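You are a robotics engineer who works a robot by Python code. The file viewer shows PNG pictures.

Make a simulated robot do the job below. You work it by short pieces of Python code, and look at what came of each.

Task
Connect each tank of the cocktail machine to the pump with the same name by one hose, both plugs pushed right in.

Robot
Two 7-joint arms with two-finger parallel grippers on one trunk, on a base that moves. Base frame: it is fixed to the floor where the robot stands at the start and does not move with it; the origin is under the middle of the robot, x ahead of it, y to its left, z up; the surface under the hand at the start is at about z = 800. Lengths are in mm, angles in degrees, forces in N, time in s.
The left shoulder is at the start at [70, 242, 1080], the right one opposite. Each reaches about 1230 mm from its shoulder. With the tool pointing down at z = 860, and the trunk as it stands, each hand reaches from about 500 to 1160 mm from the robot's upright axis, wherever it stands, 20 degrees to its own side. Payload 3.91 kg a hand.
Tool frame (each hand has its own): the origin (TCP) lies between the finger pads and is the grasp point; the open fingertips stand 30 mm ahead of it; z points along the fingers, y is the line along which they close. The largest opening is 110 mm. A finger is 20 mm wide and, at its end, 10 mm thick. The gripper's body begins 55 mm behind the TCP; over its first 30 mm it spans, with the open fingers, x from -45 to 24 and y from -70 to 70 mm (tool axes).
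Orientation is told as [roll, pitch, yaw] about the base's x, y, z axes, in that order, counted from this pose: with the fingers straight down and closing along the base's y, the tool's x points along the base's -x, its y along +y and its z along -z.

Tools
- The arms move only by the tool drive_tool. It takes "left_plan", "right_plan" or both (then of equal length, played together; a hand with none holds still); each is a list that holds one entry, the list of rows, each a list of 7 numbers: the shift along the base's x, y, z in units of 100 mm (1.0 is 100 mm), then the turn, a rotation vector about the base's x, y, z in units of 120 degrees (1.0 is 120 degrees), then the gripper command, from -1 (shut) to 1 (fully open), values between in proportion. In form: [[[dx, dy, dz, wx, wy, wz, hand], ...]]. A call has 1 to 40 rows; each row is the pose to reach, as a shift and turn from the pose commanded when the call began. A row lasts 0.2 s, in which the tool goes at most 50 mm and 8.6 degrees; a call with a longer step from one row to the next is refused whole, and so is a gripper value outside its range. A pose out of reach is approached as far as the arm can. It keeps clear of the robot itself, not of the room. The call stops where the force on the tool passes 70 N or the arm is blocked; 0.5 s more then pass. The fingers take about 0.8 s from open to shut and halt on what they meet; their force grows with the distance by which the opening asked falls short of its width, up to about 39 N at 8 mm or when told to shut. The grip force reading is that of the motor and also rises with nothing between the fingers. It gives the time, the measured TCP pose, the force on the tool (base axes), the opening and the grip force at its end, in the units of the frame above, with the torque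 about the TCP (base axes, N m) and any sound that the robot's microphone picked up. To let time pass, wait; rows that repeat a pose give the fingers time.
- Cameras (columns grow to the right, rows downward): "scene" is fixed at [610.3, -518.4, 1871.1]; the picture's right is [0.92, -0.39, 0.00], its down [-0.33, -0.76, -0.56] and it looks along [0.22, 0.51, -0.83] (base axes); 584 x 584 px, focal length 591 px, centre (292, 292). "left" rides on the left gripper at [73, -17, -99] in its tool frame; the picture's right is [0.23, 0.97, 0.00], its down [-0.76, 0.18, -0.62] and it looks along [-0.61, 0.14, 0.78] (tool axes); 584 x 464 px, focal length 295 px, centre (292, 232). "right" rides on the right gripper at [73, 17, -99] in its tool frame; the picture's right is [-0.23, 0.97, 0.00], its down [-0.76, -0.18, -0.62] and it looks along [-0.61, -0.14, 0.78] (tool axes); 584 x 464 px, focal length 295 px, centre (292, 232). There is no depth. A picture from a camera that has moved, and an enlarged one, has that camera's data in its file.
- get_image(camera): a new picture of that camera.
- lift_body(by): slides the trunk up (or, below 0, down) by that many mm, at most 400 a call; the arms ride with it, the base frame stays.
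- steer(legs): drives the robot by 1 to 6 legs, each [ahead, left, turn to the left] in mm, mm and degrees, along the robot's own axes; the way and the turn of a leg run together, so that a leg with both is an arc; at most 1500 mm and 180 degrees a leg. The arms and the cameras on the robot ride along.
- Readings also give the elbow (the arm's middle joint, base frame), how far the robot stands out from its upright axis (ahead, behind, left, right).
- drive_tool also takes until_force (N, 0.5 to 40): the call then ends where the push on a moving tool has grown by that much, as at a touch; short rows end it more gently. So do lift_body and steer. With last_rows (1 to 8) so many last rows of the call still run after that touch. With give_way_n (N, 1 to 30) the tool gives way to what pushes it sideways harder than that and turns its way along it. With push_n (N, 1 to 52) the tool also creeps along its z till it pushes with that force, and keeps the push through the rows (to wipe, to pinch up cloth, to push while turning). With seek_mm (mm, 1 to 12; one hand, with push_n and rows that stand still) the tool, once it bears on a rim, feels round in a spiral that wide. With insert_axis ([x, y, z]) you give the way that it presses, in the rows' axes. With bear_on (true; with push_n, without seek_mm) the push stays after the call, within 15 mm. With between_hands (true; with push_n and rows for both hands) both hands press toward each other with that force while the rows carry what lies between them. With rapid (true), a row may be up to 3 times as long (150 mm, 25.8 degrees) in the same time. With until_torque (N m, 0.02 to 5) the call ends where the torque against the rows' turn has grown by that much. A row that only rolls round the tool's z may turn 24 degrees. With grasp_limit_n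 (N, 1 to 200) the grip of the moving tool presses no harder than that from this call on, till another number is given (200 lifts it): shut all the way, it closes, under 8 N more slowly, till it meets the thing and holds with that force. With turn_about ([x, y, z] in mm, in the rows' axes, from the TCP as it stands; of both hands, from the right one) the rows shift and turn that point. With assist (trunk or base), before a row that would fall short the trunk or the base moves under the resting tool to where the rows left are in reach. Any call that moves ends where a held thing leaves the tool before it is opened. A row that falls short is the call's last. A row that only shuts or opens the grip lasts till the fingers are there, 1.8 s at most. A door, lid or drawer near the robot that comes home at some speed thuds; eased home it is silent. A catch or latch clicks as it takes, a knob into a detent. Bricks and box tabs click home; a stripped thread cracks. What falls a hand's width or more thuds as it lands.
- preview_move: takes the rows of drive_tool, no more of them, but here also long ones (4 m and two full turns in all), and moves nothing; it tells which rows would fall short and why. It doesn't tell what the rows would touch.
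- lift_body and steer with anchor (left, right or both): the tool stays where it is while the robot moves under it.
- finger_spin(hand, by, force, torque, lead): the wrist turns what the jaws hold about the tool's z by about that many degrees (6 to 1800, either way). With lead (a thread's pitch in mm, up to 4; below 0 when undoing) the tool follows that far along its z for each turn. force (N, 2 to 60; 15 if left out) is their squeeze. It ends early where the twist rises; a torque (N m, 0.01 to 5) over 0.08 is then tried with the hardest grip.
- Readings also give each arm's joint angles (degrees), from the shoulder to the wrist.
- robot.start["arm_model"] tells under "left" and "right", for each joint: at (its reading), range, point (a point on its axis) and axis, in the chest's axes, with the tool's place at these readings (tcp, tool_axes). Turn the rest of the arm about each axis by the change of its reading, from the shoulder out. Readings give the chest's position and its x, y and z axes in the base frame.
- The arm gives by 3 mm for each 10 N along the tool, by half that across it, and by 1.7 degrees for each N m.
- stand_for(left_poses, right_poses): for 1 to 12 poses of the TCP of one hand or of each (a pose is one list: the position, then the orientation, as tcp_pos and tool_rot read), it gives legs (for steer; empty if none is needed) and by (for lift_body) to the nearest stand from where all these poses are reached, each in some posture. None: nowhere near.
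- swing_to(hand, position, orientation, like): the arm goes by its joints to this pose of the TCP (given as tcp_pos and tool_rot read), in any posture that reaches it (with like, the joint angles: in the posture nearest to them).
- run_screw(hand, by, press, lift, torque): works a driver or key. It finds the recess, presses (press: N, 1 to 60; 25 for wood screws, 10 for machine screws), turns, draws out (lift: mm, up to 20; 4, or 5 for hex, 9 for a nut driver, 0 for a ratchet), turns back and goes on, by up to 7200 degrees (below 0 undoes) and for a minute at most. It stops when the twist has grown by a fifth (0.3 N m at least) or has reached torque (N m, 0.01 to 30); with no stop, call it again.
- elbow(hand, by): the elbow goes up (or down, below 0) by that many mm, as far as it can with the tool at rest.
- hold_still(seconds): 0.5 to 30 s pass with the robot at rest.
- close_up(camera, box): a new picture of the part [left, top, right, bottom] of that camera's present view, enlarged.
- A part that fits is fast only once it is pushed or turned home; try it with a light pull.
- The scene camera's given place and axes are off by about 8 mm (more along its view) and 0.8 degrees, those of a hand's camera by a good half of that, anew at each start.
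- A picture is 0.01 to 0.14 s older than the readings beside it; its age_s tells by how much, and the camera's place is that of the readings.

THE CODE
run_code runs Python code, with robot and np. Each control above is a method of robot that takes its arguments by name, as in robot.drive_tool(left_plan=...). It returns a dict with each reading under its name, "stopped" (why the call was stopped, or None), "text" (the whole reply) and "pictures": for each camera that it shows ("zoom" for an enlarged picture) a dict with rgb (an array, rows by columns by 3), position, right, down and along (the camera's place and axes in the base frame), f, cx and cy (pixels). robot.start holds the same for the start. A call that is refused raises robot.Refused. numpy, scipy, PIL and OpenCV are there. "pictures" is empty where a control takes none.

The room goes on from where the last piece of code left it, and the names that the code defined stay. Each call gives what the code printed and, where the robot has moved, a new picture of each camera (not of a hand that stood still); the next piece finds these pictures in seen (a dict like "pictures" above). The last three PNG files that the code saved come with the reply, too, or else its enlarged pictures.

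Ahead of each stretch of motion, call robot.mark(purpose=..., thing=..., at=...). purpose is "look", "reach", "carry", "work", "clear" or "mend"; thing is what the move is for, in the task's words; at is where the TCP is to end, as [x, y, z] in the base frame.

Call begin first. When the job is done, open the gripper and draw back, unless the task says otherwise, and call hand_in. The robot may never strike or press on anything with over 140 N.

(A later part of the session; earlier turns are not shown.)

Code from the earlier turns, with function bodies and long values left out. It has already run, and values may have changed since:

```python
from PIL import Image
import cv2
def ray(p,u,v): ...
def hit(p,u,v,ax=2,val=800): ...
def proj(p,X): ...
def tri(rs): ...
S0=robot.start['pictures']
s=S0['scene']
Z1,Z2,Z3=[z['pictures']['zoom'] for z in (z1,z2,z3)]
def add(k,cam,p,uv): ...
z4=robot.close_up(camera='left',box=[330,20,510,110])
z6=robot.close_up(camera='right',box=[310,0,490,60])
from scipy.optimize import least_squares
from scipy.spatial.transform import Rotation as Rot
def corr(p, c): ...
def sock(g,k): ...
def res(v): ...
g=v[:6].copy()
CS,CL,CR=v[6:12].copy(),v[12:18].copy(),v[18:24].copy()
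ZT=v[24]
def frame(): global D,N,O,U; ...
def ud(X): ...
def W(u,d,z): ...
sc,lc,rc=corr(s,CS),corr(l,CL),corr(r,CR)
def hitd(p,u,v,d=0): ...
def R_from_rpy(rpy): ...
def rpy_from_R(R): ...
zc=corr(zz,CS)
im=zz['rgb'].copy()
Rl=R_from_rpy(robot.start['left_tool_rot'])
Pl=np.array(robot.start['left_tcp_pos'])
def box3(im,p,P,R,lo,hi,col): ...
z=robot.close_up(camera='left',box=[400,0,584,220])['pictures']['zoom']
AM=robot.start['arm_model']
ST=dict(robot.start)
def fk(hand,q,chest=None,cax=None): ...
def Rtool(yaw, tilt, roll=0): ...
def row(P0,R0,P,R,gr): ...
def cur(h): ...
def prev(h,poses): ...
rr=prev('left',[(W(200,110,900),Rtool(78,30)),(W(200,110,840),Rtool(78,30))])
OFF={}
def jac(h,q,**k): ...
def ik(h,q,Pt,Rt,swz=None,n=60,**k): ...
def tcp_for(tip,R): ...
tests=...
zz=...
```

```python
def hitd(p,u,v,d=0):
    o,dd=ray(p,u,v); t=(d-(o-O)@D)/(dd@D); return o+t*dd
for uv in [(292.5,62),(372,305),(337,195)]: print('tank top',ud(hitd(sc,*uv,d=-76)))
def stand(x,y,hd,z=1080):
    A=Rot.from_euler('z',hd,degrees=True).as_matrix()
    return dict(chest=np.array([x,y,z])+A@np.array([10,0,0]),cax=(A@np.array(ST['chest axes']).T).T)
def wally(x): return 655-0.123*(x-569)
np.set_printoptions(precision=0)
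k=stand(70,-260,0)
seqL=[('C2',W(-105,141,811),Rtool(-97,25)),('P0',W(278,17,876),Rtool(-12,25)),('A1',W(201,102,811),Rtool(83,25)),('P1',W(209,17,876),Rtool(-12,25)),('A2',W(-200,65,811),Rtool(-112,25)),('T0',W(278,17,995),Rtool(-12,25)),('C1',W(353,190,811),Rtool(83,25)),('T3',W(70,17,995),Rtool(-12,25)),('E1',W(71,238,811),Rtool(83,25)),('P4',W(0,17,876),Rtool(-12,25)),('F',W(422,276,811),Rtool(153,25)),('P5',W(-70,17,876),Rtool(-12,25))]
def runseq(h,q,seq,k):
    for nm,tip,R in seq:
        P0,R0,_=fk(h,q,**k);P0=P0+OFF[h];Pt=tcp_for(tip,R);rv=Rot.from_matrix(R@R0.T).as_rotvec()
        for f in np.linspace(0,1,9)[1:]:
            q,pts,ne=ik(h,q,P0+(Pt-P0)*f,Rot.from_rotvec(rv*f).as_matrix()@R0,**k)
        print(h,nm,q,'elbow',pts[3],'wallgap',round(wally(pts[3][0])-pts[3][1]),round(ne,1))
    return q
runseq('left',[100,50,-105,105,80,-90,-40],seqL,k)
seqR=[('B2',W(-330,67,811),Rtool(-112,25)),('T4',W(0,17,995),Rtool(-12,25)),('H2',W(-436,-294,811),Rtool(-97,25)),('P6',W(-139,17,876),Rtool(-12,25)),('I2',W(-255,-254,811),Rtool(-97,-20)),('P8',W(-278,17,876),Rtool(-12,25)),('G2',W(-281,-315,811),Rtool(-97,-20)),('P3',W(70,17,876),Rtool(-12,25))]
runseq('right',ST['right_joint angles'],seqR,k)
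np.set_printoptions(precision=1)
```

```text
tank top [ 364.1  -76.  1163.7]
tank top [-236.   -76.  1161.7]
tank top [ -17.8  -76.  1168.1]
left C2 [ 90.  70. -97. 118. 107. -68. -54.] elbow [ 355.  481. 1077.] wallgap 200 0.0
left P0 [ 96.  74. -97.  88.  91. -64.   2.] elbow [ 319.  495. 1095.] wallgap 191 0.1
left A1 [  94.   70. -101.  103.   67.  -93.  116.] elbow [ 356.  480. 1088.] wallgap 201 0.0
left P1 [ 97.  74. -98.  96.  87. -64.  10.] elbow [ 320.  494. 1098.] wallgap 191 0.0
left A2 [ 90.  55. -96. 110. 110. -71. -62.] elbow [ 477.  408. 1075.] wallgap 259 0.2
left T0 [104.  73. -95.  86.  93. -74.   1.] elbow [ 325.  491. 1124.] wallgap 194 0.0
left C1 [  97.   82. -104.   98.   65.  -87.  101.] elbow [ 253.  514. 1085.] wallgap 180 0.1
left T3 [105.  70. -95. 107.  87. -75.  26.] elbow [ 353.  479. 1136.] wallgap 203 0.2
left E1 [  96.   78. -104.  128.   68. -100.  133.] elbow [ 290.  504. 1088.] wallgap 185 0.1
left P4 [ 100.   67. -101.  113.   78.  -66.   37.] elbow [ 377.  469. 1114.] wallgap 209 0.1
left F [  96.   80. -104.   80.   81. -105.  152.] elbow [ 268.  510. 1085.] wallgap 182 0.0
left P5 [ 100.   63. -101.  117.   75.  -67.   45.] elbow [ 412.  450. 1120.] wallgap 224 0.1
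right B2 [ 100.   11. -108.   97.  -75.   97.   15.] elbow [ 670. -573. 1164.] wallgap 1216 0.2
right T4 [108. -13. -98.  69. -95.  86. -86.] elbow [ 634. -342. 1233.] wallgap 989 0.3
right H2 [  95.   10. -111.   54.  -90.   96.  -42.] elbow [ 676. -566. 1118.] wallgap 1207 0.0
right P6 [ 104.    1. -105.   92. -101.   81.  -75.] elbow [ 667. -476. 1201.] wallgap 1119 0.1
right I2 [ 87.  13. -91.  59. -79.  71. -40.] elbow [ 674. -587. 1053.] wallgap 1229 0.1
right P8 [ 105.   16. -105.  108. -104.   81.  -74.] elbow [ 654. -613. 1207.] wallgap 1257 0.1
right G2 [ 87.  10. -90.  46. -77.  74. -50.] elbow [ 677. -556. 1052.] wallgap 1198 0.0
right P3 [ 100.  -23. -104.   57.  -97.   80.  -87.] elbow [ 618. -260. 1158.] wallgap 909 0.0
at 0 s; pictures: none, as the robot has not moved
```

```python
np.set_printoptions(precision=0)
k=stand(70,-260,0)
# left arm after an anchored steer
q=np.array(ST['left_joint angles'],float);Pl,Rl=cur('left')
for f in np.linspace(0,1,7)[1:]:
    q,pts,ne=ik('left',q,Pl,Rl,**stand(70*f,-260*f,0))
print('anchored',q,pts[3],ne)
qa=q.copy()
def simswing(q0,q1,k):
    for f in np.linspace(0,1,11):
        P,R,pts=fk('left',q0+(q1-q0)*f,**k);print(round(f,1),ud(P+R[:,2]*30),'cam',ud(P+R@np.array([80,-17,-110])),'wrist',ud(pts[5]),'elb',pts[3])
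for tipz,d in [(1000,170),(1200,250)]:
    R=Rtool(-97,25)
    q1,pts,ne=ik('left',[90,70,-97,118,107,-68,-54],tcp_for(W(-60,d,tipz),R),R,**k);print('end',q1,ne)
    simswing(qa,q1,k)
np.set_printoptions(precision=1)
```

```text
anchored [ 127.   55.  -97.   85.  -70.  115. -147.] [ 412.  406. 1283.] 0.2789582228669153
end [102.  75. -89. 117. 119. -85. -53.] 0.0008607454613640395
0.0 [  57.   84. 1285.] cam [  24.  158. 1425.] wrist [  57.   84. 1505.] elb [ 412.  406. 1283.]
0.1 [ -36.   55. 1274.] cam [ -13.  147. 1405.] wrist [  58.   85. 1470.] elb [ 408.  418. 1262.]
0.2 [-112.   40. 1306.] cam [ -43.  139. 1414.] wrist [  58.   90. 1437.] elb [ 403.  429. 1243.]
0.3 [-146.   24. 1362.] cam [ -47.  126. 1440.] wrist [  57.   96. 1404.] elb [ 396.  439. 1224.]
0.4 [-132.   -4. 1408.] cam [ -20.  102. 1458.] wrist [  56.  104. 1372.] elb [ 388.  449. 1206.]
0.5 [ -85.  -41. 1413.] cam [  29.   70. 1445.] wrist [  54.  114. 1342.] elb [ 378.  458. 1189.]
0.6 [ -32.  -72. 1362.] cam [  77.   45. 1389.] wrist [  51.  126. 1313.] elb [ 367.  467. 1172.]
0.7 [   1.  -74. 1264.] cam [ 106.   43. 1302.] wrist [  47.  140. 1285.] elb [ 355.  475. 1157.]
0.8 [  -0.  -31. 1149.] cam [ 108.   74. 1209.] wrist [  43.  155. 1258.] elb [ 341.  483. 1143.]
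0.9 [ -28.   60. 1056.] cam [  90.  136. 1138.] wrist [  38.  172. 1233.] elb [ 327.  490. 1130.]
1.0 [ -61.  182. 1010.] cam [  69.  210. 1103.] wrist [  32.  190. 1209.] elb [ 312.  496. 1119.]
end [ 116.   75.  -80.  115.  132. -101.  -44.] 0.0008520974895770919
0.0 [  57.   84. 1285.] cam [  24.  158. 1425.] wrist [  57.   84. 1505.] elb [ 412.  406. 1283.]
0.1 [ -44.   58. 1302.] cam [ -17.  157. 1428.] wrist [  56.   99. 1494.] elb [ 403.  418. 1269.]
0.2 [-123.   52. 1370.] cam [ -48.  160. 1465.] wrist [  55.  115. 1483.] elb [ 394.  429. 1256.]
0.3 [-150.   49. 1461.] cam [ -47.  160. 1519.] wrist [  54.  132. 1473.] elb [ 384.  439. 1243.]
0.4 [-122.   36. 1535.] cam [  -9.  149. 1560.] wrist [  52.  149. 1463.] elb [ 373.  449. 1230.]
0.5 [ -64.   11. 1557.] cam [  47.  129. 1561.] wrist [  50.  168. 1454.] elb [ 362.  458. 1218.]
0.6 [ -11.  -12. 1516.] cam [  94.  111. 1517.] wrist [  48.  187. 1445.] elb [ 350.  467. 1206.]
0.7 [  10.  -10. 1428.] cam [ 112.  115. 1443.] wrist [  45.  207. 1436.] elb [ 337.  475. 1194.]
0.8 [  -5.   38. 1326.] cam [ 103.  152. 1368.] wrist [  41.  228. 1427.] elb [ 323.  483. 1183.]
0.9 [ -39.  134. 1246.] cam [  81.  216. 1318.] wrist [  37.  249. 1418.] elb [ 309.  490. 1173.]
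1.0 [ -61.  262. 1210.] cam [  69.  290. 1303.] wrist [  32.  270. 1409.] elb [ 294.  497. 1162.]
at 0 s; pictures: none, as the robot has not moved
```

```python
def upd(rr,show=True):
    for k_,v_ in rr.items():
        if k_ not in('pictures','text'): ST[k_]=v_
    if show:
        print('t',rr.get('t'),'stopped:',rr.get('stopped'))
        extra={k_:v_ for k_,v_ in rr.items() if k_ not in robot.start and k_ not in('pictures','text')}
        if extra: print(extra)
    return rr
def tip(h):
    P,R=cur(h);return P+R[:,2]*30
def st(h):
    print(h,'tip(u,d,z)',ud(tip(h)),'rot',ST[h+'_tool_rot'],'F',ST[h+'_contact_force'],'w',ST[h+'_grip_width'],'gf',ST[h+'_grasp_force'],'q',ST[h+'_joint angles'],'elbow',ST[h+'_elbow'])
robot.mark(purpose='reach',thing='hose for WHISKY',at=[817,189,1305])
rr=upd(robot.steer(legs=[[70,-260,0]],anchor='left'));print(rr['text'])
```

```text
t 5.9 stopped: None
t: 5.9
left_tcp_pos: [817.8, 184.4, 1304.5]
left_tool_rot: [0.1, 0.1, 0.2]
left_contact_force: [0.7, 0.5, 0.2]
left_wrist_torque: [-0.01, 0.01, 0.01]
left_grip_width: 110.0
left_grasp_force: 0.1
left_joint angles: [125.6, 55.4, -94.7, 85.5, -71.1, 115.5, -146.4]
left_elbow: [418.6, 402.7, 1273.3]
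right_tcp_pos: [847.2, -630.7, 1290.2]
right_tool_rot: [0.1, 0.1, 0.0]
right_contact_force: [-0.2, -0.6, 0.6]
right_wrist_torque: [0.04, 0.01, 0.0]
right_grip_width: 109.9
right_grasp_force: 0.1
right_joint angles: [118.1, 49.4, -86.6, 85.3, -72.7, 115.4, -139.6]
right_elbow: [472.7, -894.3, 1260.8]
trunk travel left (down, up): [-525.0, 415.0]
robot x, y, heading: [66.0, -262.4, 0.0]
stands out: [846.0, 270.0, 750.0, 714.0]
chest position: [79.7, -263.5, 1078.8]
chest axes: [[1.0, 0.0005, -0.0093], [-0.0005, 1.0, 0.0002], [0.0093, -0.0002, 1.0]]
at 6 s; pictures: scene, right
```

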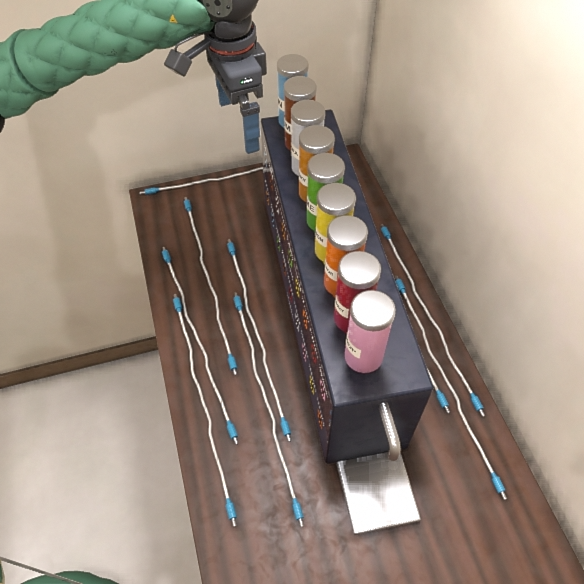

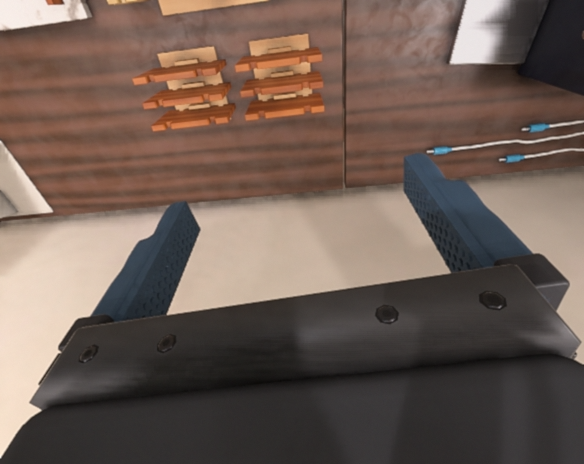

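```python
S1=dict(seen)
R=Rtool(-97,25);Pt=tcp_for(W(-70,250,1260),R)
q1,pts,ne=ik('left',[116,75,-80,115,132,-101,-44],Pt,R);print(q1,pts[3],ne)
q1,pts,ne=ik('left',q1,Pt,R,swz=1220);print(q1,pts[3],ne)
robot.mark(purpose='reach',thing='hose for WHISKY',at=[float(x) for x in Pt])
try:
    rr=upd(robot.swing_to(hand='left',position=[float(x) for x in Pt],orientation=[float(x) for x in rpy_from_R(R)],like=[float(x) for x in q1]));st('left')
except robot.Refused as e: print('refused',e)
```

```text
[ 119.3   71.2  -78.2  110.8  135.3 -104.5  -40.9] [ 316.2  480.9 1187.8] 0.002433003814154522
[ 133.8   71.5  -95.4  110.8  137.5 -101.1  -44.6] [ 289.9  481.6 1219.6] 0.11926693756338817
t 13.4 stopped: None
left tip(u,d,z) [ -70.5  250.1 1260.5] rot [-0.1, -25.2, -97.0] F [0.6, 0.1, 0.6] w 110.0 gf 0.0 q [132.0, 71.9, -93.8, 111.5, 136.8, -100.8, -44.6] elbow [292.5, 481.7, 1216.4]
at 13 s; pictures: scene, left
```

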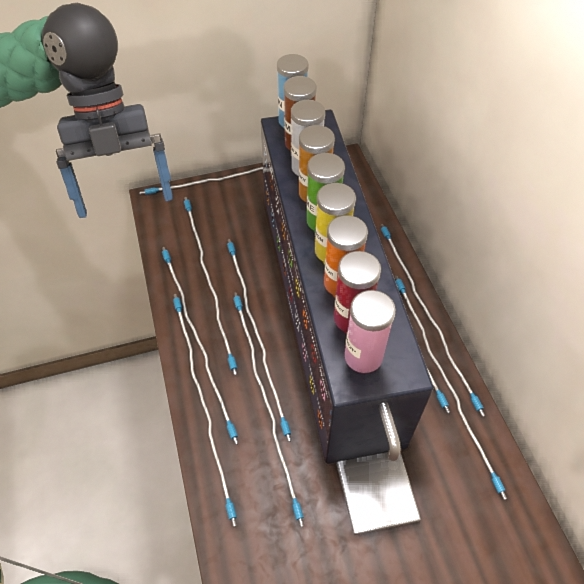

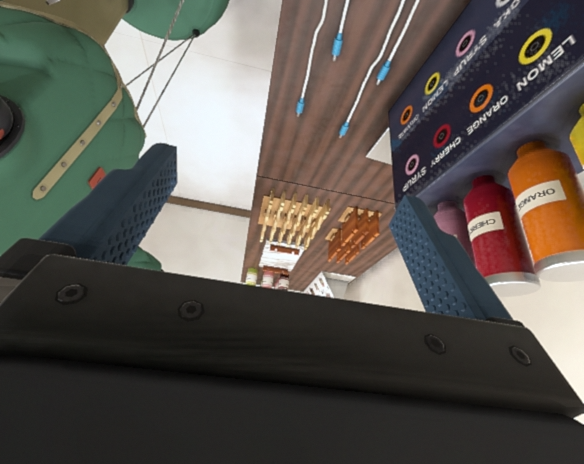

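```python
CAL={'scene':CS,'left':CL,'right':CR}
def camnow(cam):
    return robot.get_image(camera=cam)['pictures'][cam]
def zoomat(cam,X,half,base=None):
    p=base if base is not None else camnow(cam)
    uv=proj(corr(p,CAL[cam]),X)
    Hh,Ww=p['rgb'].shape[:2]
    hx=half;hy=half*Hh/Ww
    cx=min(max(uv[0],hx),Ww-hx);cy=min(max(uv[1],hy),Hh-hy)
    z=robot.close_up(camera=cam,box=[int(round(cx-hx)),int(round(cy-hy)),int(round(cx+hx)),int(round(cy+hy))])['pictures']['zoom']
    z['cam']=cam
    return z
def projN(p,X):
    r_=np.array(X,float)-p['position'];z=r_@p['along']
    return np.stack([p['cx']+p['f']*(r_@p['right'])/z,p['cy']+p['f']*(r_@p['down'])/z],-1)
def ortho(p,C,e1,e2,half,res):
    n=int(2*half/res);a=(np.arange(n)-(n-1)/2)*res
    X=C+a[None,:,None]*e1+a[:,None,None]*e2
    uv=projN(p,X.reshape(-1,3)).reshape(n,n,2).astype(np.float32)-0.5
    return cv2.remap(p['rgb'],uv[...,0],uv[...,1],cv2.INTER_LINEAR)
sb=camnow('scene')
ims=[]
for uv in [(232,512),(297,510),(232,365),(232,432)]:
    X=hit(sc,*uv,val=ZT+7);z=zoomat('scene',X,48,sb)
    ims.append(cv2.resize(ortho(corr(z,CS),X,N,-U,40,0.2),(400,400)))
Image.fromarray(np.hstack(ims)).save('a.png')
lb=camnow('left')
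z=robot.close_up(camera='left',box=[380,0,584,190])['pictures']['zoom'];Image.fromarray(z['rgb']).save('b.png');ZL1=z
z=robot.close_up(camera='left',box=[270,20,420,140])['pictures']['zoom'];Image.fromarray(z['rgb']).save('c.png');ZL2=z
```

```text
at 13 s; pictures: a.png, b.png, c.png
```

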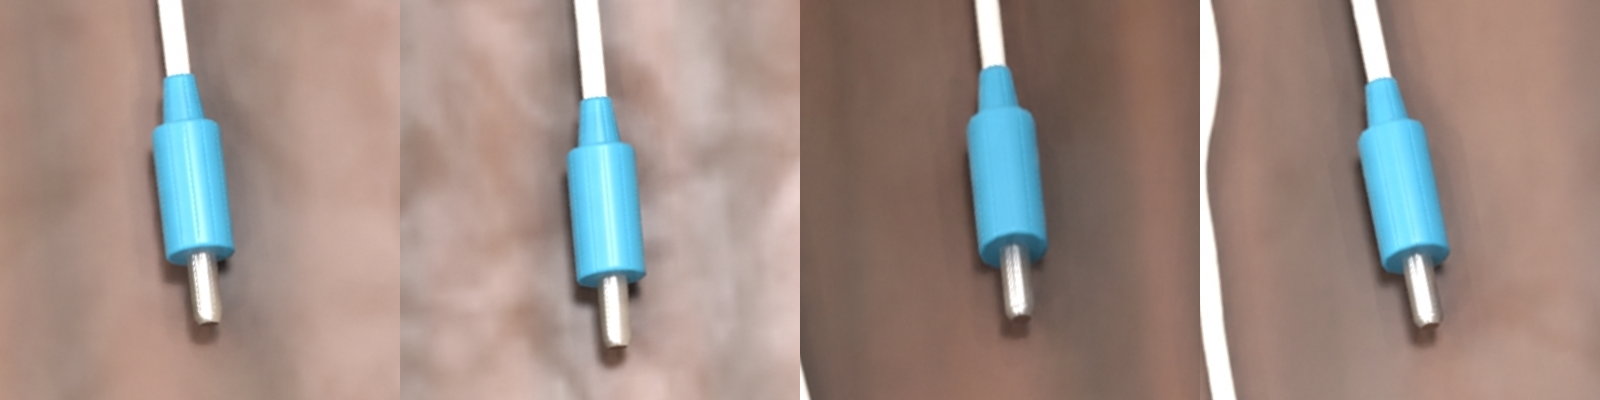

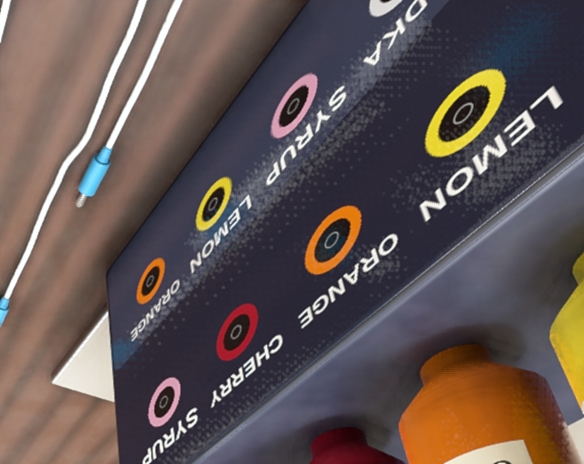

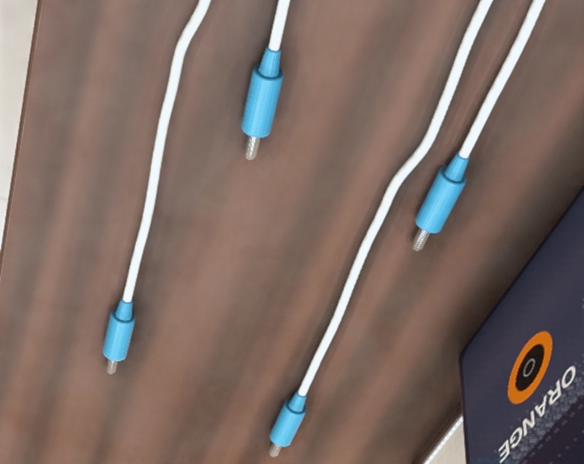

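```python
from scipy.optimize import minimize
from scipy import ndimage as ndi
ZV=np.array([0,0,1.])
def ring_ortho(p,k,half=24,res=0.25):
    return ortho(p,sock(g,k),-U,-ZV,half,res)
def find_ring(z,k,cam,ro=12.6,ri=8.2,search=9):
    p=corr(z,CAL[cam]);res=0.25;half=ro+search+4
    im=ring_ortho(p,k,half,res);v=im.max(2).astype(np.float32)
    n=int((ro+2)/res);yy,xx=np.mgrid[-n:n+1,-n:n+1]*res;rr_=np.hypot(xx,yy)
    T=np.zeros_like(rr_);pos=(rr_>ri)&(rr_<ro);neg=((rr_>ri-2.5)&(rr_<=ri))|((rr_>=ro)&(rr_<ro+2))
    T[pos]=1/pos.sum();T[neg]=-1/neg.sum()
    c=cv2.filter2D(v,-1,T.astype(np.float32));m=int((half-search)/res)
    c2=c[m:-m,m:-m];iy,ix=np.unravel_index(c2.argmax(),c2.shape);iy+=m;ix+=m
    dx=(c[iy,ix+1]-c[iy,ix-1])/(2*(2*c[iy,ix]-c[iy,ix+1]-c[iy,ix-1]));dy=(c[iy+1,ix]-c[iy-1,ix])/(2*(2*c[iy,ix]-c[iy+1,ix]-c[iy-1,ix]))
    h=(v.shape[0]-1)/2;a=(ix+dx-h)*res;b=(iy+dy-h)*res
    X=sock(g,k)-a*U-b*ZV
    vis=im.copy()
    for r_ in (ro,ri): cv2.circle(vis,(int((ix+dx)*16),int((iy+dy)*16)),int(r_/res*16),(0,255,255),1,cv2.LINE_AA,4)
    return proj(p,X),float(c[iy,ix]),vis,(-a,-b)
def inview(p,X,m=12):
    if (np.array(X)-p['position'])@p['along']<20: return False
    uv=proj(p,X);return m<uv[0]<p['rgb'].shape[1]-m and m<uv[1]<p['rgb'].shape[0]-m
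def light(z): return {k_:v_ for k_,v_ in z.items() if k_!='rgb'}
def tile(ims,n=6,sz=190):
    ims=[cv2.resize(i,(sz,sz)) for i in ims]
    while len(ims)%n: ims.append(np.zeros((sz,sz,3),np.uint8))
    return np.vstack([np.hstack(ims[i:i+n]) for i in range(0,len(ims),n)])
vs=[]
for k_ in [('P',6),('P',7),('P',8),('T',5),('T',6),('T',7),('T',8)]:
    uv,sc_,vis,off=find_ring(ZL1,k_,'left');vs.append(vis);print(k_,uv,round(sc_),np.array(off))
Image.fromarray(tile(vs,4,260)).save('a.png')
```

```text
('P', 6) [300.9  99.8] 22 [ 0.7 -3. ]
('P', 7) [218.5 196.6] 22 [-0.2 -6. ]
('P', 8) [154.8 275.7] 22 [-0.9 -4.9]
('T', 5) [471.5 116.6] 30 [-1.5  2.6]
('T', 6) [338.5 229.9] 28 [ 0.1 -5.4]
('T', 7) [234.7 341.4] 19 [-8.   2.6]
('T', 8) [162.9 410. ] 26 [-8.4  2.9]
at 13 s; pictures: a.png
```

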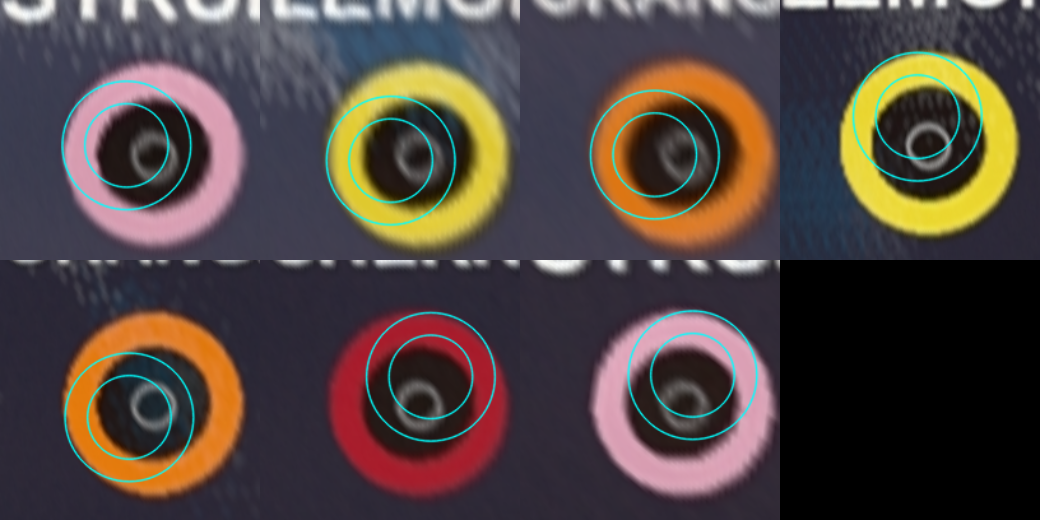

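```python
find_ring.__defaults__=(18,11,9)
ROBS=[]  # (cam, pic, key, uv, sigma_px)
def add_rings(z,cam,keys=None,minsc=45,sig=0.3):
    vs=[];p=corr(z,CAL[cam])
    for k_ in keys or [(a,i) for a in 'PT' for i in range(9)]:
        X=sock(g,k_)
        if not all(inview(p,X+dd,2) for dd in (18*U,-18*U,18*ZV,-18*ZV)): continue
        uv,sc_,vis,off=find_ring(z,k_,cam)
        ok=sc_>minsc
        cv2.putText(vis,'%s%d %d%s'%(k_[0],k_[1],sc_,'' if ok else ' X'),(4,20),0,0.7,(255,255,255),2);vs.append(vis)
        f0=591.2 if cam=='scene' else 295
        if ok: ROBS.append((cam,light(z),k_,uv,sig*z['f']/f0))
        print(k_,round(sc_),np.array(off),end='; ')
    print();return vs
vs=add_rings(ZL1,'left',[('P',6),('P',7),('P',8),('T',5),('T',6),('T',7),('T',8)])
vs+=add_rings(S0['left'],'left',[('P',i) for i in range(8)]+[('T',i) for i in range(1,8)],sig=0.5)
vs+=add_rings(Z3,'right',[('P',6),('P',7),('P',8),('T',7),('T',8)],sig=0.5)
Image.fromarray(tile(vs,7,160)).save('a.png')
vs=[]
for box in ([245,150,345,250],[255,230,355,330],[270,330,370,430]):
    z=robot.close_up(camera='scene',box=box)['pictures']['zoom'];vs+=add_rings(z,'scene',sig=0.3)
Image.fromarray(tile(vs,7,160)).save('b.png')
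```

```text
('P', 6) 123 [-4.7 -4.9]; ('P', 7) 121 [-5.7 -4.9]; ('P', 8) 107 [-6.5 -4.8]; ('T', 5) 158 [-3.7 -2.7]; ('T', 6) 147 [-4.7 -2.7]; ('T', 7) 91 [-5.6 -2.7]; ('T', 8) 135 [-6.4 -2.6]; 
('P', 0) 28 [ 0.4 -0.2]; ('P', 1) 32 [ 0.6 -0.5]; ('P', 2) 27 [ 0.3 -0.4]; ('P', 3) 16 [ 0.3 -0.4]; ('P', 4) 18 [0.2 0. ]; ('P', 5) 52 [0.3 0.3]; ('P', 6) 47 [0.2 0.2]; ('P', 7) 51 [0.2 0.5]; ('T', 1) 28 [ 0.8 -0.7]; ('T', 2) 73 [ 0.6 -0.4]; ('T', 3) 57 [ 0.4 -0.2]; ('T', 4) 49 [ 0.4 -0.3]; ('T', 5) 65 [ 0.  -0.2]; ('T', 6) 49 [ 0.2 -0.1]; ('T', 7) 35 [-0.1  0.3]; 
('P', 6) 71 [0.2 0.3]; ('P', 7) 81 [-0.1  0.2]; ('P', 8) 71 [-0.3  0.3]; ('T', 7) 52 [-0.2 -0.1]; ('T', 8) 95 [-0.5 -0.1]; 
('P', 0) 60 [ 1.9 -2.6]; ('P', 1) 70 [ 1.8 -2.5]; ('P', 2) 58 [ 1.8 -2.4]; ('T', 0) 43 [ 2.5 -1.2]; ('T', 1) 37 [ 1.7 -1.9]; ('T', 2) 105 [ 1.8 -1.8]; ('T', 3) 84 [ 1.6 -1.7]; 
('P', 2) 56 [ 1.6 -2.5]; ('P', 3) 37 [ 1.7 -2.5]; ('P', 4) 45 [ 1.6 -2.6]; ('T', 4) 66 [ 1.6 -1.7]; ('T', 5) 115 [ 1.3 -1.7]; ('T', 6) 105 [ 1.  -1.7]; 
('P', 6) 100 [ 1.1 -2.4]; ('P', 7) 110 [ 1.  -2.4]; ('P', 8) 97 [ 0.6 -2.4]; ('T', 7) 58 [ 1.1 -1.6]; ('T', 8) 107 [ 1.  -1.5];
at 13 s; pictures: a.png, b.png
```

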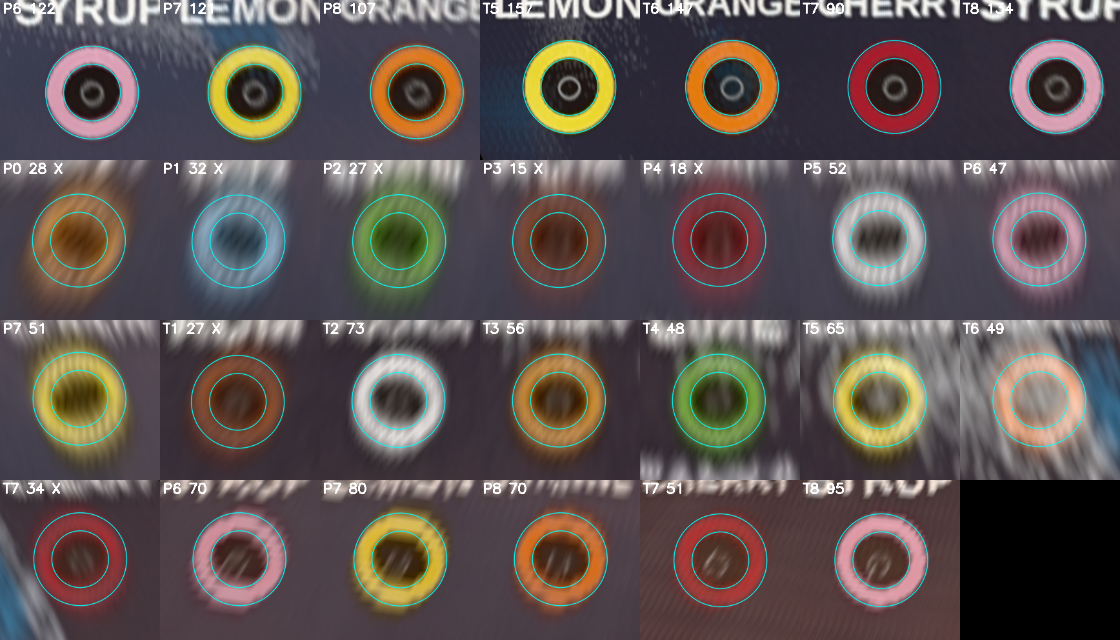

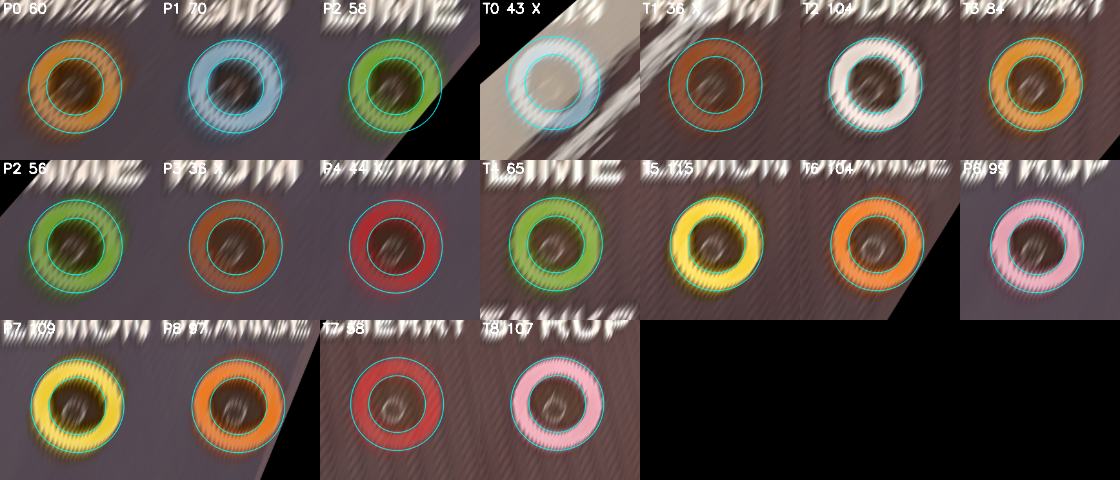

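```python
PR,PL=6.9,13.2   # body radius, half length
def bluemask(rgb):
    hsv=cv2.cvtColor(rgb,cv2.COLOR_RGB2HSV).astype(float)
    f=rgb.astype(float)
    return ((f[...,2]-f[...,0]>45)&(f[...,1]-f[...,0]>30)&(hsv[...,0]>90)&(hsv[...,0]<103.5)&(f[...,2]>105))
def circ(C,ax,r_,n=24):
    a=np.cross(ax,ZV if abs(ax[2])<0.9 else np.array([1.,0,0]));a/=np.linalg.norm(a);b=np.cross(ax,a);t=np.linspace(0,2*np.pi,n,endpoint=False)
    return C+r_*(np.cos(t)[:,None]*a+np.sin(t)[:,None]*b)
def plug_hulls(p,C,ax):
    return [projN(p,np.vstack([circ(C+ax*a,ax,ra),circ(C+ax*b,ax,rb)])) for a,ra,b,rb in [(PL,PR,-PL,PR),(-PL,4.1,-PL-10,3.0),(PL,2.75,PL+14,2.75)]]
def draw_plug(im,p,C,ax,col=(255,0,0)):
    for h_ in plug_hulls(p,C,ax):
        cv2.polylines(im,[(cv2.convexHull(h_.astype(np.float32))*16-8).astype(np.int32)],True,col,1,cv2.LINE_AA,4)
def rend(shape,hs,o):
    m=np.zeros(shape,np.uint8)
    for h_ in hs: cv2.fillConvexPoly(m,((cv2.convexHull(h_.astype(np.float32))-o)*16-8).astype(np.int32),255,cv2.LINE_AA,4)
    return m/255.
def axv(hd,pt=0): return np.array([np.cos(np.radians(hd))*np.cos(np.radians(pt)),np.sin(np.radians(hd))*np.cos(np.radians(pt)),np.sin(np.radians(pt))])
def fit_plug(z,cam,X0,hd0,zc=None,snap=True):
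    p=corr(z,CAL[cam]);zc=ZT+PR if zc is None else zc
    X0=np.array([X0[0],X0[1],zc]);M=bluemask(z['rgb'])
    M=ndi.binary_closing(M,iterations=1);lab,n=ndi.label(M);uv=proj(p,X0);scale=p['f']/((X0-p['position'])@p['along'])
    best=None
    for i in range(1,n+1):
        yy,xx=np.nonzero(lab==i)
        if not 100*scale**2<len(yy)<900*scale**2: continue
        dd=np.hypot(xx.mean()-uv[0],yy.mean()-uv[1])
        if best is None or dd<best[0]: best=(dd,i,xx.mean()+.5,yy.mean()+.5)
    if best is None: return None
    m=(lab==best[1]).astype(np.float32);X0=hit(p,best[2],best[3],val=zc)+axv(hd0)*2
    r_=int(45*scale);x0=max(int(best[2])-r_,0);y0=max(int(best[3])-r_,0);mc=m[y0:int(best[3])+r_,x0:int(best[2])+r_];mc=cv2.GaussianBlur(mc,(0,0),1.0)
    o=np.array([x0,y0],np.float32)
    def cost(v):
        hs=plug_hulls(p,np.array([v[0],v[1],zc]),axv(v[2]*4));a=rend(mc.shape,hs[:2],o);pin=rend(mc.shape,hs[2:],o)
        return float((((cv2.GaussianBlur(a,(0,0),1.0)-mc)*(1-pin))**2).sum()/mc.sum())
    v0=np.array([X0[0],X0[1],hd0/4])
    so=minimize(cost,v0,method='Nelder-Mead',options=dict(initial_simplex=np.vstack([v0,v0+np.eye(3)*1.5]),xatol=0.03,fatol=1e-4))
    C=np.array([so.x[0],so.x[1],zc]);hd=so.x[2]*4
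    vis=z['rgb'].copy();draw_plug(vis,p,C,axv(hd));vis=vis[y0:int(best[3])+r_,x0:int(best[2])+r_]
    return dict(C=C,hd=hd,uv=proj(p,C),cost=so.fun,vis=vis)
PLUG={}
for nm,uv,hd in [('F1',(150,190),173),('C1',(187,205),83),('C2',(232,365),-97),('D1',(166,255),83),('D2',(232,432),-97),('E1',(177,302),83),('E2',(232,512),-97),('A1',(231,247),83),('A2',(286,428),-97),('B1',(238,301),83),('B2',(297,510),-97),('G1',(386,232),83),('G2',(478,404),-97),('H1',(400,286),83),('H2',(499,485),-97),('I2',(443,400),-97)]:
    PLUG[nm]=(hit(sc,*uv,val=ZT+7),hd)
POBS=[];vs=[]
def add_plug(z,cam,nm,sig=0.4):
    f_=fit_plug(z,cam,*PLUG[nm])
    if f_ is None: print(nm,cam,'none');return None
    f0=591.2 if cam=='scene' else 295
    POBS.append((cam,light(z),nm,f_['uv'],sig*z['f']/f0));print(nm,cam,ud(f_['C']),round(f_['hd'],1),round(f_['cost'],3));return f_
for nm in PLUG:
    f_=add_plug(zoomat('scene',PLUG[nm][0],48,sb),'scene',nm,0.25)
    if f_: PLUG[nm]=(f_['C'],f_['hd']);vs.append(f_['vis'])
for nm in ('D2','E2','A2','B2'): vs.append(add_plug(ZL2,'left',nm)['vis'])
for nm in ('A1','C1'): vs.append(add_plug(z4['pictures']['zoom'],'left',nm)['vis'])
for nm in ('A2','B2'): vs.append(add_plug(z6['pictures']['zoom'],'right',nm)['vis'])
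zr=robot.close_up(camera='right',box=[420,90,584,200])['pictures']['zoom']
for nm in ('G2','H2','I2'): vs.append(add_plug(zr,'right',nm)['vis'])
Image.fromarray(tile(vs,7,160)).save('a.png')
```

```text
F1 scene [418.7 275.9 812.5] 173.2 0.095
C1 scene [354.3 188.7 812.5] 84.2 0.084
C2 scene [-101.9  139.9  812.5] -95.8 0.075
D1 scene [205.  251.5 812.5] 89.4 0.068
D2 scene [-244.6  159.8  812.5] -90.4 0.045
E1 scene [ 66.9 237.6 812.5] 85.1 0.062
E2 scene [-388.5  181.6  812.5] -94.8 0.048
A1 scene [198.4 101.7 812.5] 83.4 0.057
A2 scene [-258.4   59.7  812.5] -96.7 0.044
B1 scene [ 45.  108.1 812.5] 83.3 0.053
B2 scene [-411.7   67.1  812.5] -96.7 0.036
G1 scene [ 177.5 -263.3  812.5] 82.7 0.189
G2 scene [-280.2 -313.9  812.5] -95.7 0.051
H1 scene [  23.7 -252.2  812.5] 80.6 0.298
H2 scene [-435.6 -293.7  812.5] -96.3 0.121
I2 scene [-261.3 -250.6  812.5] -95.2 0.056
D2 left [-245.5  163.5  812.5] -90.3 0.054
E2 left [-390.5  185.1  812.5] -94.6 0.068
A2 left [-259.1   63.5  812.5] -95.9 0.056
B2 left [-413.4   70.8  812.5] -96.0 0.078
A1 left [200.7 101.4 812.5] 83.4 0.033
C1 left [356.6 188.1 812.5] 84.0 0.051
A2 right [-257.8   59.2  812.5] -96.8 0.115
B2 right [-411.1   66.7  812.5] -97.3 0.052
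G2 right [-281.1 -315.2  812.5] -96.6 0.101
H2 right [-437.  -295.1  812.5] -96.2 0.072
I2 right [-262.5 -252.   812.5] -96.3 0.133
at 13 s; pictures: a.png
```

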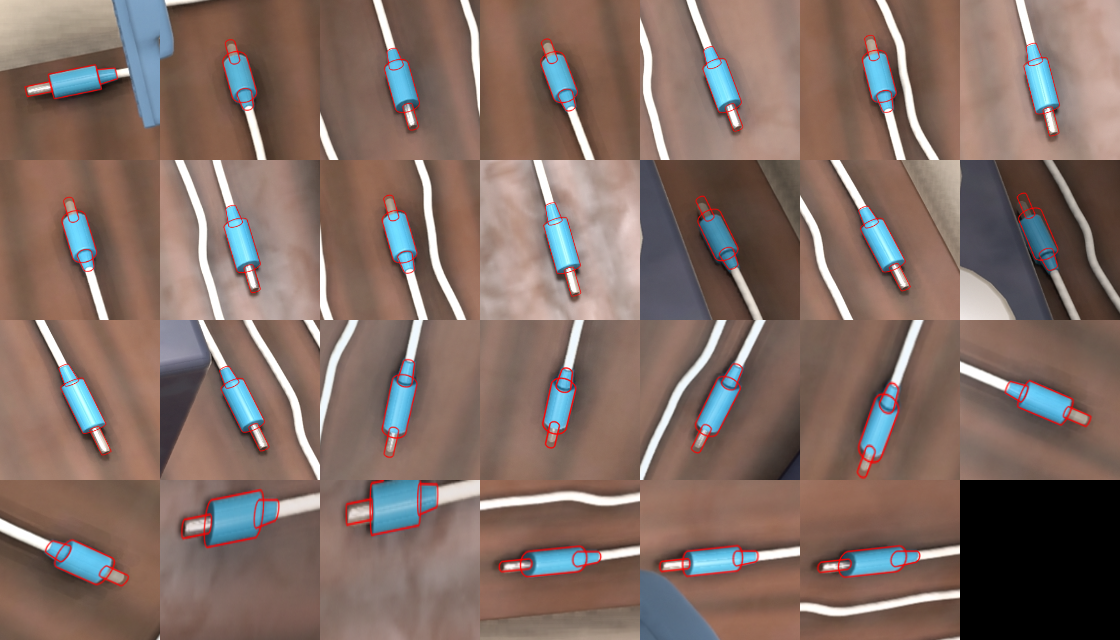

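```python
EXTRA=[]  # functions of (g,CAL,zt) -> residuals
def bundle(verbose=True):
    global g,ZT,CS,CL,CR,sc
    names=sorted({o[2] for o in POBS});keyf=lambda c,p:(c,)+tuple(np.round(p['position'],1))
    poses=sorted({keyf(o[0],o[1]) for o in ROBS+POBS if o[0]!='scene'});pi={k_:i for i,k_ in enumerate(poses)}
    nb=25+2*len(names)
    def res(v):
        C={'scene':v[6:12],'left':v[12:18],'right':v[18:24]};out=[];cache={}
        def pc(c,p):
            kk=keyf(c,p)
            if kk not in cache: cache[kk]=corr(p,C[c]+(v[nb+6*pi[kk]:nb+6*pi[kk]+6] if c!='scene' else 0))
            q=dict(cache[kk]);q['f'],q['cx'],q['cy']=p['f'],p['cx'],p['cy'];return q
        for c,p,k_,uv,sg in ROBS: out+=list((proj(pc(c,p),sock(v[:6],k_))-uv)/sg)
        for c,p,nm,uv,sg in POBS:
            i=names.index(nm);out+=list((proj(pc(c,p),np.r_[v[25+2*i:27+2*i],v[24]+PR])-uv)/sg)
        out+=list(C['scene'][:3]/[5,5,10])+list(C['scene'][3:]/0.6)
        for c in ('left','right'): out+=list(C[c][:3]/3)+list(C[c][3:]/0.35)
        out+=list((v[nb:].reshape(-1,6)/[.3,.3,.3,.06,.06,.06]).ravel())
        out.append((v[24]-800)/15)
        for fn in EXTRA: out+=list(fn(v[:6],C,v[24]))
        return np.array(out)
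    v0=np.r_[g,CAL['scene'],CAL['left'],CAL['right'],ZT,np.concatenate([PLUG[n][0][:2] for n in names]),np.zeros(6*len(poses))]
    so=least_squares(res,v0,loss='soft_l1');v=so.x
    g=v[:6].copy();CS,CL,CR=v[6:12].copy(),v[12:18].copy(),v[18:24].copy();CAL.update(scene=CS,left=CL,right=CR);ZT=v[24];frame();sc=corr(s,CS)
    for i,n in enumerate(names): PLUG[n]=(np.r_[v[25+2*i:27+2*i],ZT+PR],PLUG[n][1])
    sd=np.sqrt(np.diag(np.linalg.inv(so.jac.T@so.jac)))
    with np.printoptions(precision=2):
        print('g',g,'+-',sd[:6]);print('ZT',round(ZT,2),'+-',round(sd[24],2));print('S',CS);print('L',CL,sd[12:18]);print('R',CR,sd[18:24]);print('rms',np.sqrt(np.mean(so.fun**2)),np.abs(so.fun).max())
POBS=[o for o in POBS if o[2] not in('H1','G1')]
bundle()
for n in PLUG: print(n,ud(PLUG[n][0]),round(PLUG[n][1],1))

from scipy.spatial.transform import Slerp
def path(h,wps,grips=None,vmax=42,wmax=7.5,blend=0.45,nmin=2):
    """wps: list of (tip,R). Smooth path from the present pose; returns poses (tcp,R,grip)."""
    P0,R0=cur(h);T=[P0+R0[:,2]*30]+[np.array(w[0],float) for w in wps];Rs=[R0]+[w[1] for w in wps]
    G=[GR[h]]+list(grips if grips is not None else [GR[h]]*len(wps))
    n=len(wps);sl=Slerp(np.arange(n+1),Rot.from_matrix(np.array(Rs)))
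    ss=np.linspace(0,n,200*n+1);X=np.stack([np.interp(ss,np.arange(n+1),[t[i] for t in T]) for i in range(3)],1)
    for j in range(1,n):
        la,lb=np.linalg.norm(T[j]-T[j-1]),np.linalg.norm(T[j+1]-T[j])
        if min(la,lb)<1e-3: continue
        rad=min(blend*la,blend*lb,80);a,b=rad/la,rad/lb
        m=(ss>j-a)&(ss<j+b);t=np.where(ss[m]<j,0.5*(ss[m]-(j-a))/a,0.5+0.5*(ss[m]-j)/b)[:,None]
        A_=T[j]+(T[j-1]-T[j])*a;B_=T[j]+(T[j+1]-T[j])*b;X[m]=(1-t)**2*A_+2*t*(1-t)*T[j]+t**2*B_
    Rr=sl(ss);Rm=Rr.as_matrix();Xc=X-Rm[:,:,2]*30
    dl=np.maximum(np.linalg.norm(np.diff(Xc,axis=0),axis=1)/vmax,np.degrees((Rr[1:]*Rr[:-1].inv()).magnitude())/wmax)
    c=np.r_[0,np.cumsum(dl)];L=c[-1]
    m=max(nmin,int(np.ceil(L+1.6)) if L>1.5 else int(np.ceil(L*1.5)))
    w=np.minimum(np.minimum(np.arange(1,m+1),np.arange(m,0,-1))/2.0,1) if m>3 else np.ones(m)
    if m>3: w[-1]=0.35;w[0]=0.45
    tt=np.cumsum(w)/w.sum()*L
    out=[]
    for t in tt:
        s_=min(float(np.interp(t,c,ss)),n);out.append((np.array([np.interp(s_,ss,Xc[:,i]) for i in range(3)]),sl(s_).as_matrix(),float(np.interp(s_,np.arange(n+1),G))))
    return out
GR={'left':1.0,'right':1.0}
def gw(w): return float(np.clip(w/55-1,-1,1))
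def simulate(h,ps):
    q=np.array(ST[h+'_joint angles'],float);P,R,_=fk(h,q);OFF[h]=cur(h)[0]-P;mx=0;gap=1e9;qs=[]
    for P,R,_ in ps:
        q,pts,ne=ik(h,q,P,R);mx=max(mx,ne);gap=min(gap,wally(pts[3][0])-pts[3][1]);qs.append(q)
    print(h,'sim: rows',len(ps),'err',round(mx,1),'elbow',np.round(pts[3]),'wall gap',round(gap),'q',np.round(q))
def drive(plans,check=True,**kw):
    n=max(len(p) for p in plans.values());args={}
    for h,ps in plans.items():
        ps=list(ps)+[ps[-1]]*(n-len(ps));P0,R0=cur(h)
        args[h+'_plan']=[[[float(x) for x in row(P0,R0,P,R,gr)] for P,R,gr in ps]]
    if check:
        t=robot.preview_move(**args)['text']
        if 'every row is in reach' not in t: raise RuntimeError(t)
    rr=upd(robot.drive_tool(**args,**kw))
    for h,ps in plans.items(): GR[h]=ps[-1][2];st(h)
    return rr
def mark(purpose,thing,tp,R): robot.mark(purpose=purpose,thing=thing,at=[float(x) for x in tcp_for(tp,R)])
TILT=25
C,hd=PLUG['C2'];R=Rtool(hd,TILT);hov=C-axv(hd)*12+ZV*55
ps=path('left',[(hov,R)],[gw(36)]);simulate('left',ps)
mark('reach','hose for WHISKY',hov,R);rr=drive({'left':ps})
```

```text
g [873.39 118.69 -11.82  69.93 873.72 994.18] +- [1.11 1.17 0.18 0.28 3.14 2.79]
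ZT 801.46 +- 3.33
S [  0.53   1.43 -12.46   1.13  -0.27  -0.1 ]
L [-0.57 -0.01  1.28  0.41  0.04  0.02] [1.19 2.1  1.72 0.12 0.16 0.15]
R [ 0.62 -1.99 -5.18  0.34  0.08 -0.32] [2.27 2.33 2.51 0.17 0.2  0.17]
rms 0.3114221173072747 1.888840753767398
F1 [423.7 277.4 808.4] 173.2
C1 [358.9 189.4 808.4] 84.2
C2 [-101.1  140.4  808.4] -95.8
D1 [208.3 252.8 808.4] 89.4
D2 [-244.8  160.6  808.4] -90.4
E1 [ 69.1 238.8 808.4] 85.1
E2 [-389.9  182.5  808.4] -94.8
A1 [201.7 101.9 808.4] 83.4
A2 [-258.6   59.7  808.4] -96.7
B1 [ 47.  108.4 808.4] 83.3
B2 [-413.2   67.2  808.4] -96.7
G1 [ 176.8 -265.4  812.5] 82.7
G2 [-280.8 -316.5  808.4] -95.7
H1 [  23.  -254.2  812.5] 80.6
H2 [-437.4 -296.2  808.4] -96.3
I2 [-261.9 -252.8  808.4] -95.2
left sim: rows 12 err 0.3 elbow [ 338.  483. 1126.] wall gap 194 q [ 106.   71. -111.  118.  113.  -68.  -56.]
t 16.5 stopped: None
{"left joints allow a turn about the tool's z of": [110.0, -230.0]}
left tip(u,d,z) [-88.9 142.2 861.9] rot [-0.2, -24.7, -95.8] F [0.0, -0.2, 0.6] w 36.0 gf 0.1 q [106.8, 71.0, -111.2, 117.7, 112.4, -67.6, -55.7] elbow [342.7, 478.7, 1128.7]
at 17 s; pictures: scene, left
```

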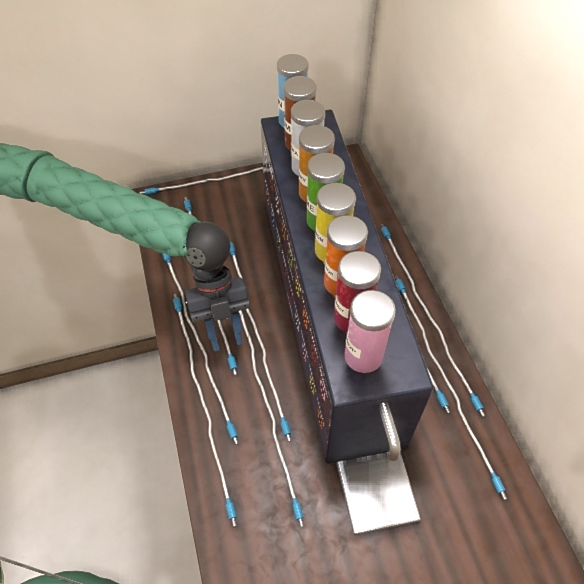

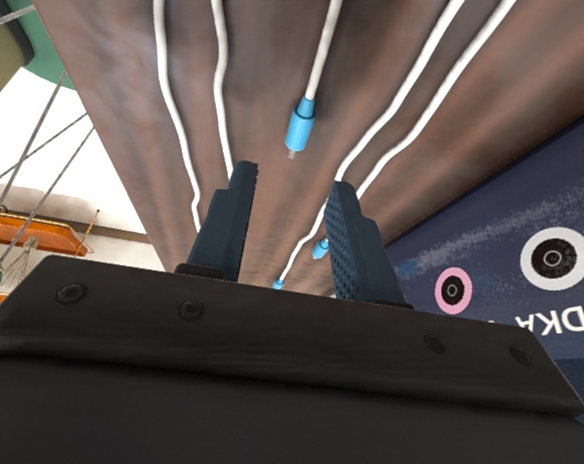

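```python
lb=seen['left']
z=zoomat('left',PLUG['C2'][0],70,lb);f_=add_plug(z,'left','C2',0.4);vs=[f_['vis']]
z2_=zoomat('left',PLUG['A2'][0],50,lb);vs.append(add_plug(z2_,'left','A2',0.6)['vis'])
zz=robot.close_up(camera='left',box=[400,190,584,340])['pictures']['zoom'];vs+=add_rings(zz,'left',[('P',5),('P',6)])
Image.fromarray(tile(vs,4,260)).save('a.png')
bundle()
print(ud(PLUG['C2'][0]))
zf=robot.close_up(camera='left',box=[200,120,400,280])['pictures']['zoom'];im=zf['rgb'].copy();p=corr(zf,CAL['left']);P,R=cur('left');w=ST['left_grip_width']/2
box3(im,p,P,R,(-10,w,-20),(10,w+10,30),(0,255,0));box3(im,p,P,R,(-10,-w-10,-20),(10,-w,30),(0,255,0))
Image.fromarray(cv2.resize(np.hstack([np.clip(zf['rgb']*1.6,0,255).astype(np.uint8),im]),None,fx=1.3,fy=1.3)).save('b.png')
```

```text
C2 left [-100.6  141.1  808.4] -95.4 0.119
A2 left [-257.4   61.3  808.4] -93.2 0.141
('P', 6) 144 [-0.8 -1.1]; 
g [873.54 118.73 -11.81  70.06 872.71 993.46] +- [0.81 1.03 0.17 0.14 2.47 2.43]
ZT 800.5 +- 2.51
S [  0.96   1.69 -13.85   1.12  -0.28  -0.1 ]
L [-0.17 -0.06  1.17  0.41  0.03 -0.02] [0.89 2.03 1.59 0.1  0.15 0.13]
R [ 0.05 -1.81 -5.26  0.35  0.03 -0.32] [1.8  2.23 2.48 0.17 0.18 0.17]
rms 0.312366006967163 1.8685514812981117
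[-101.3  140.7  807.4]
at 17 s; pictures: a.png, b.png
```

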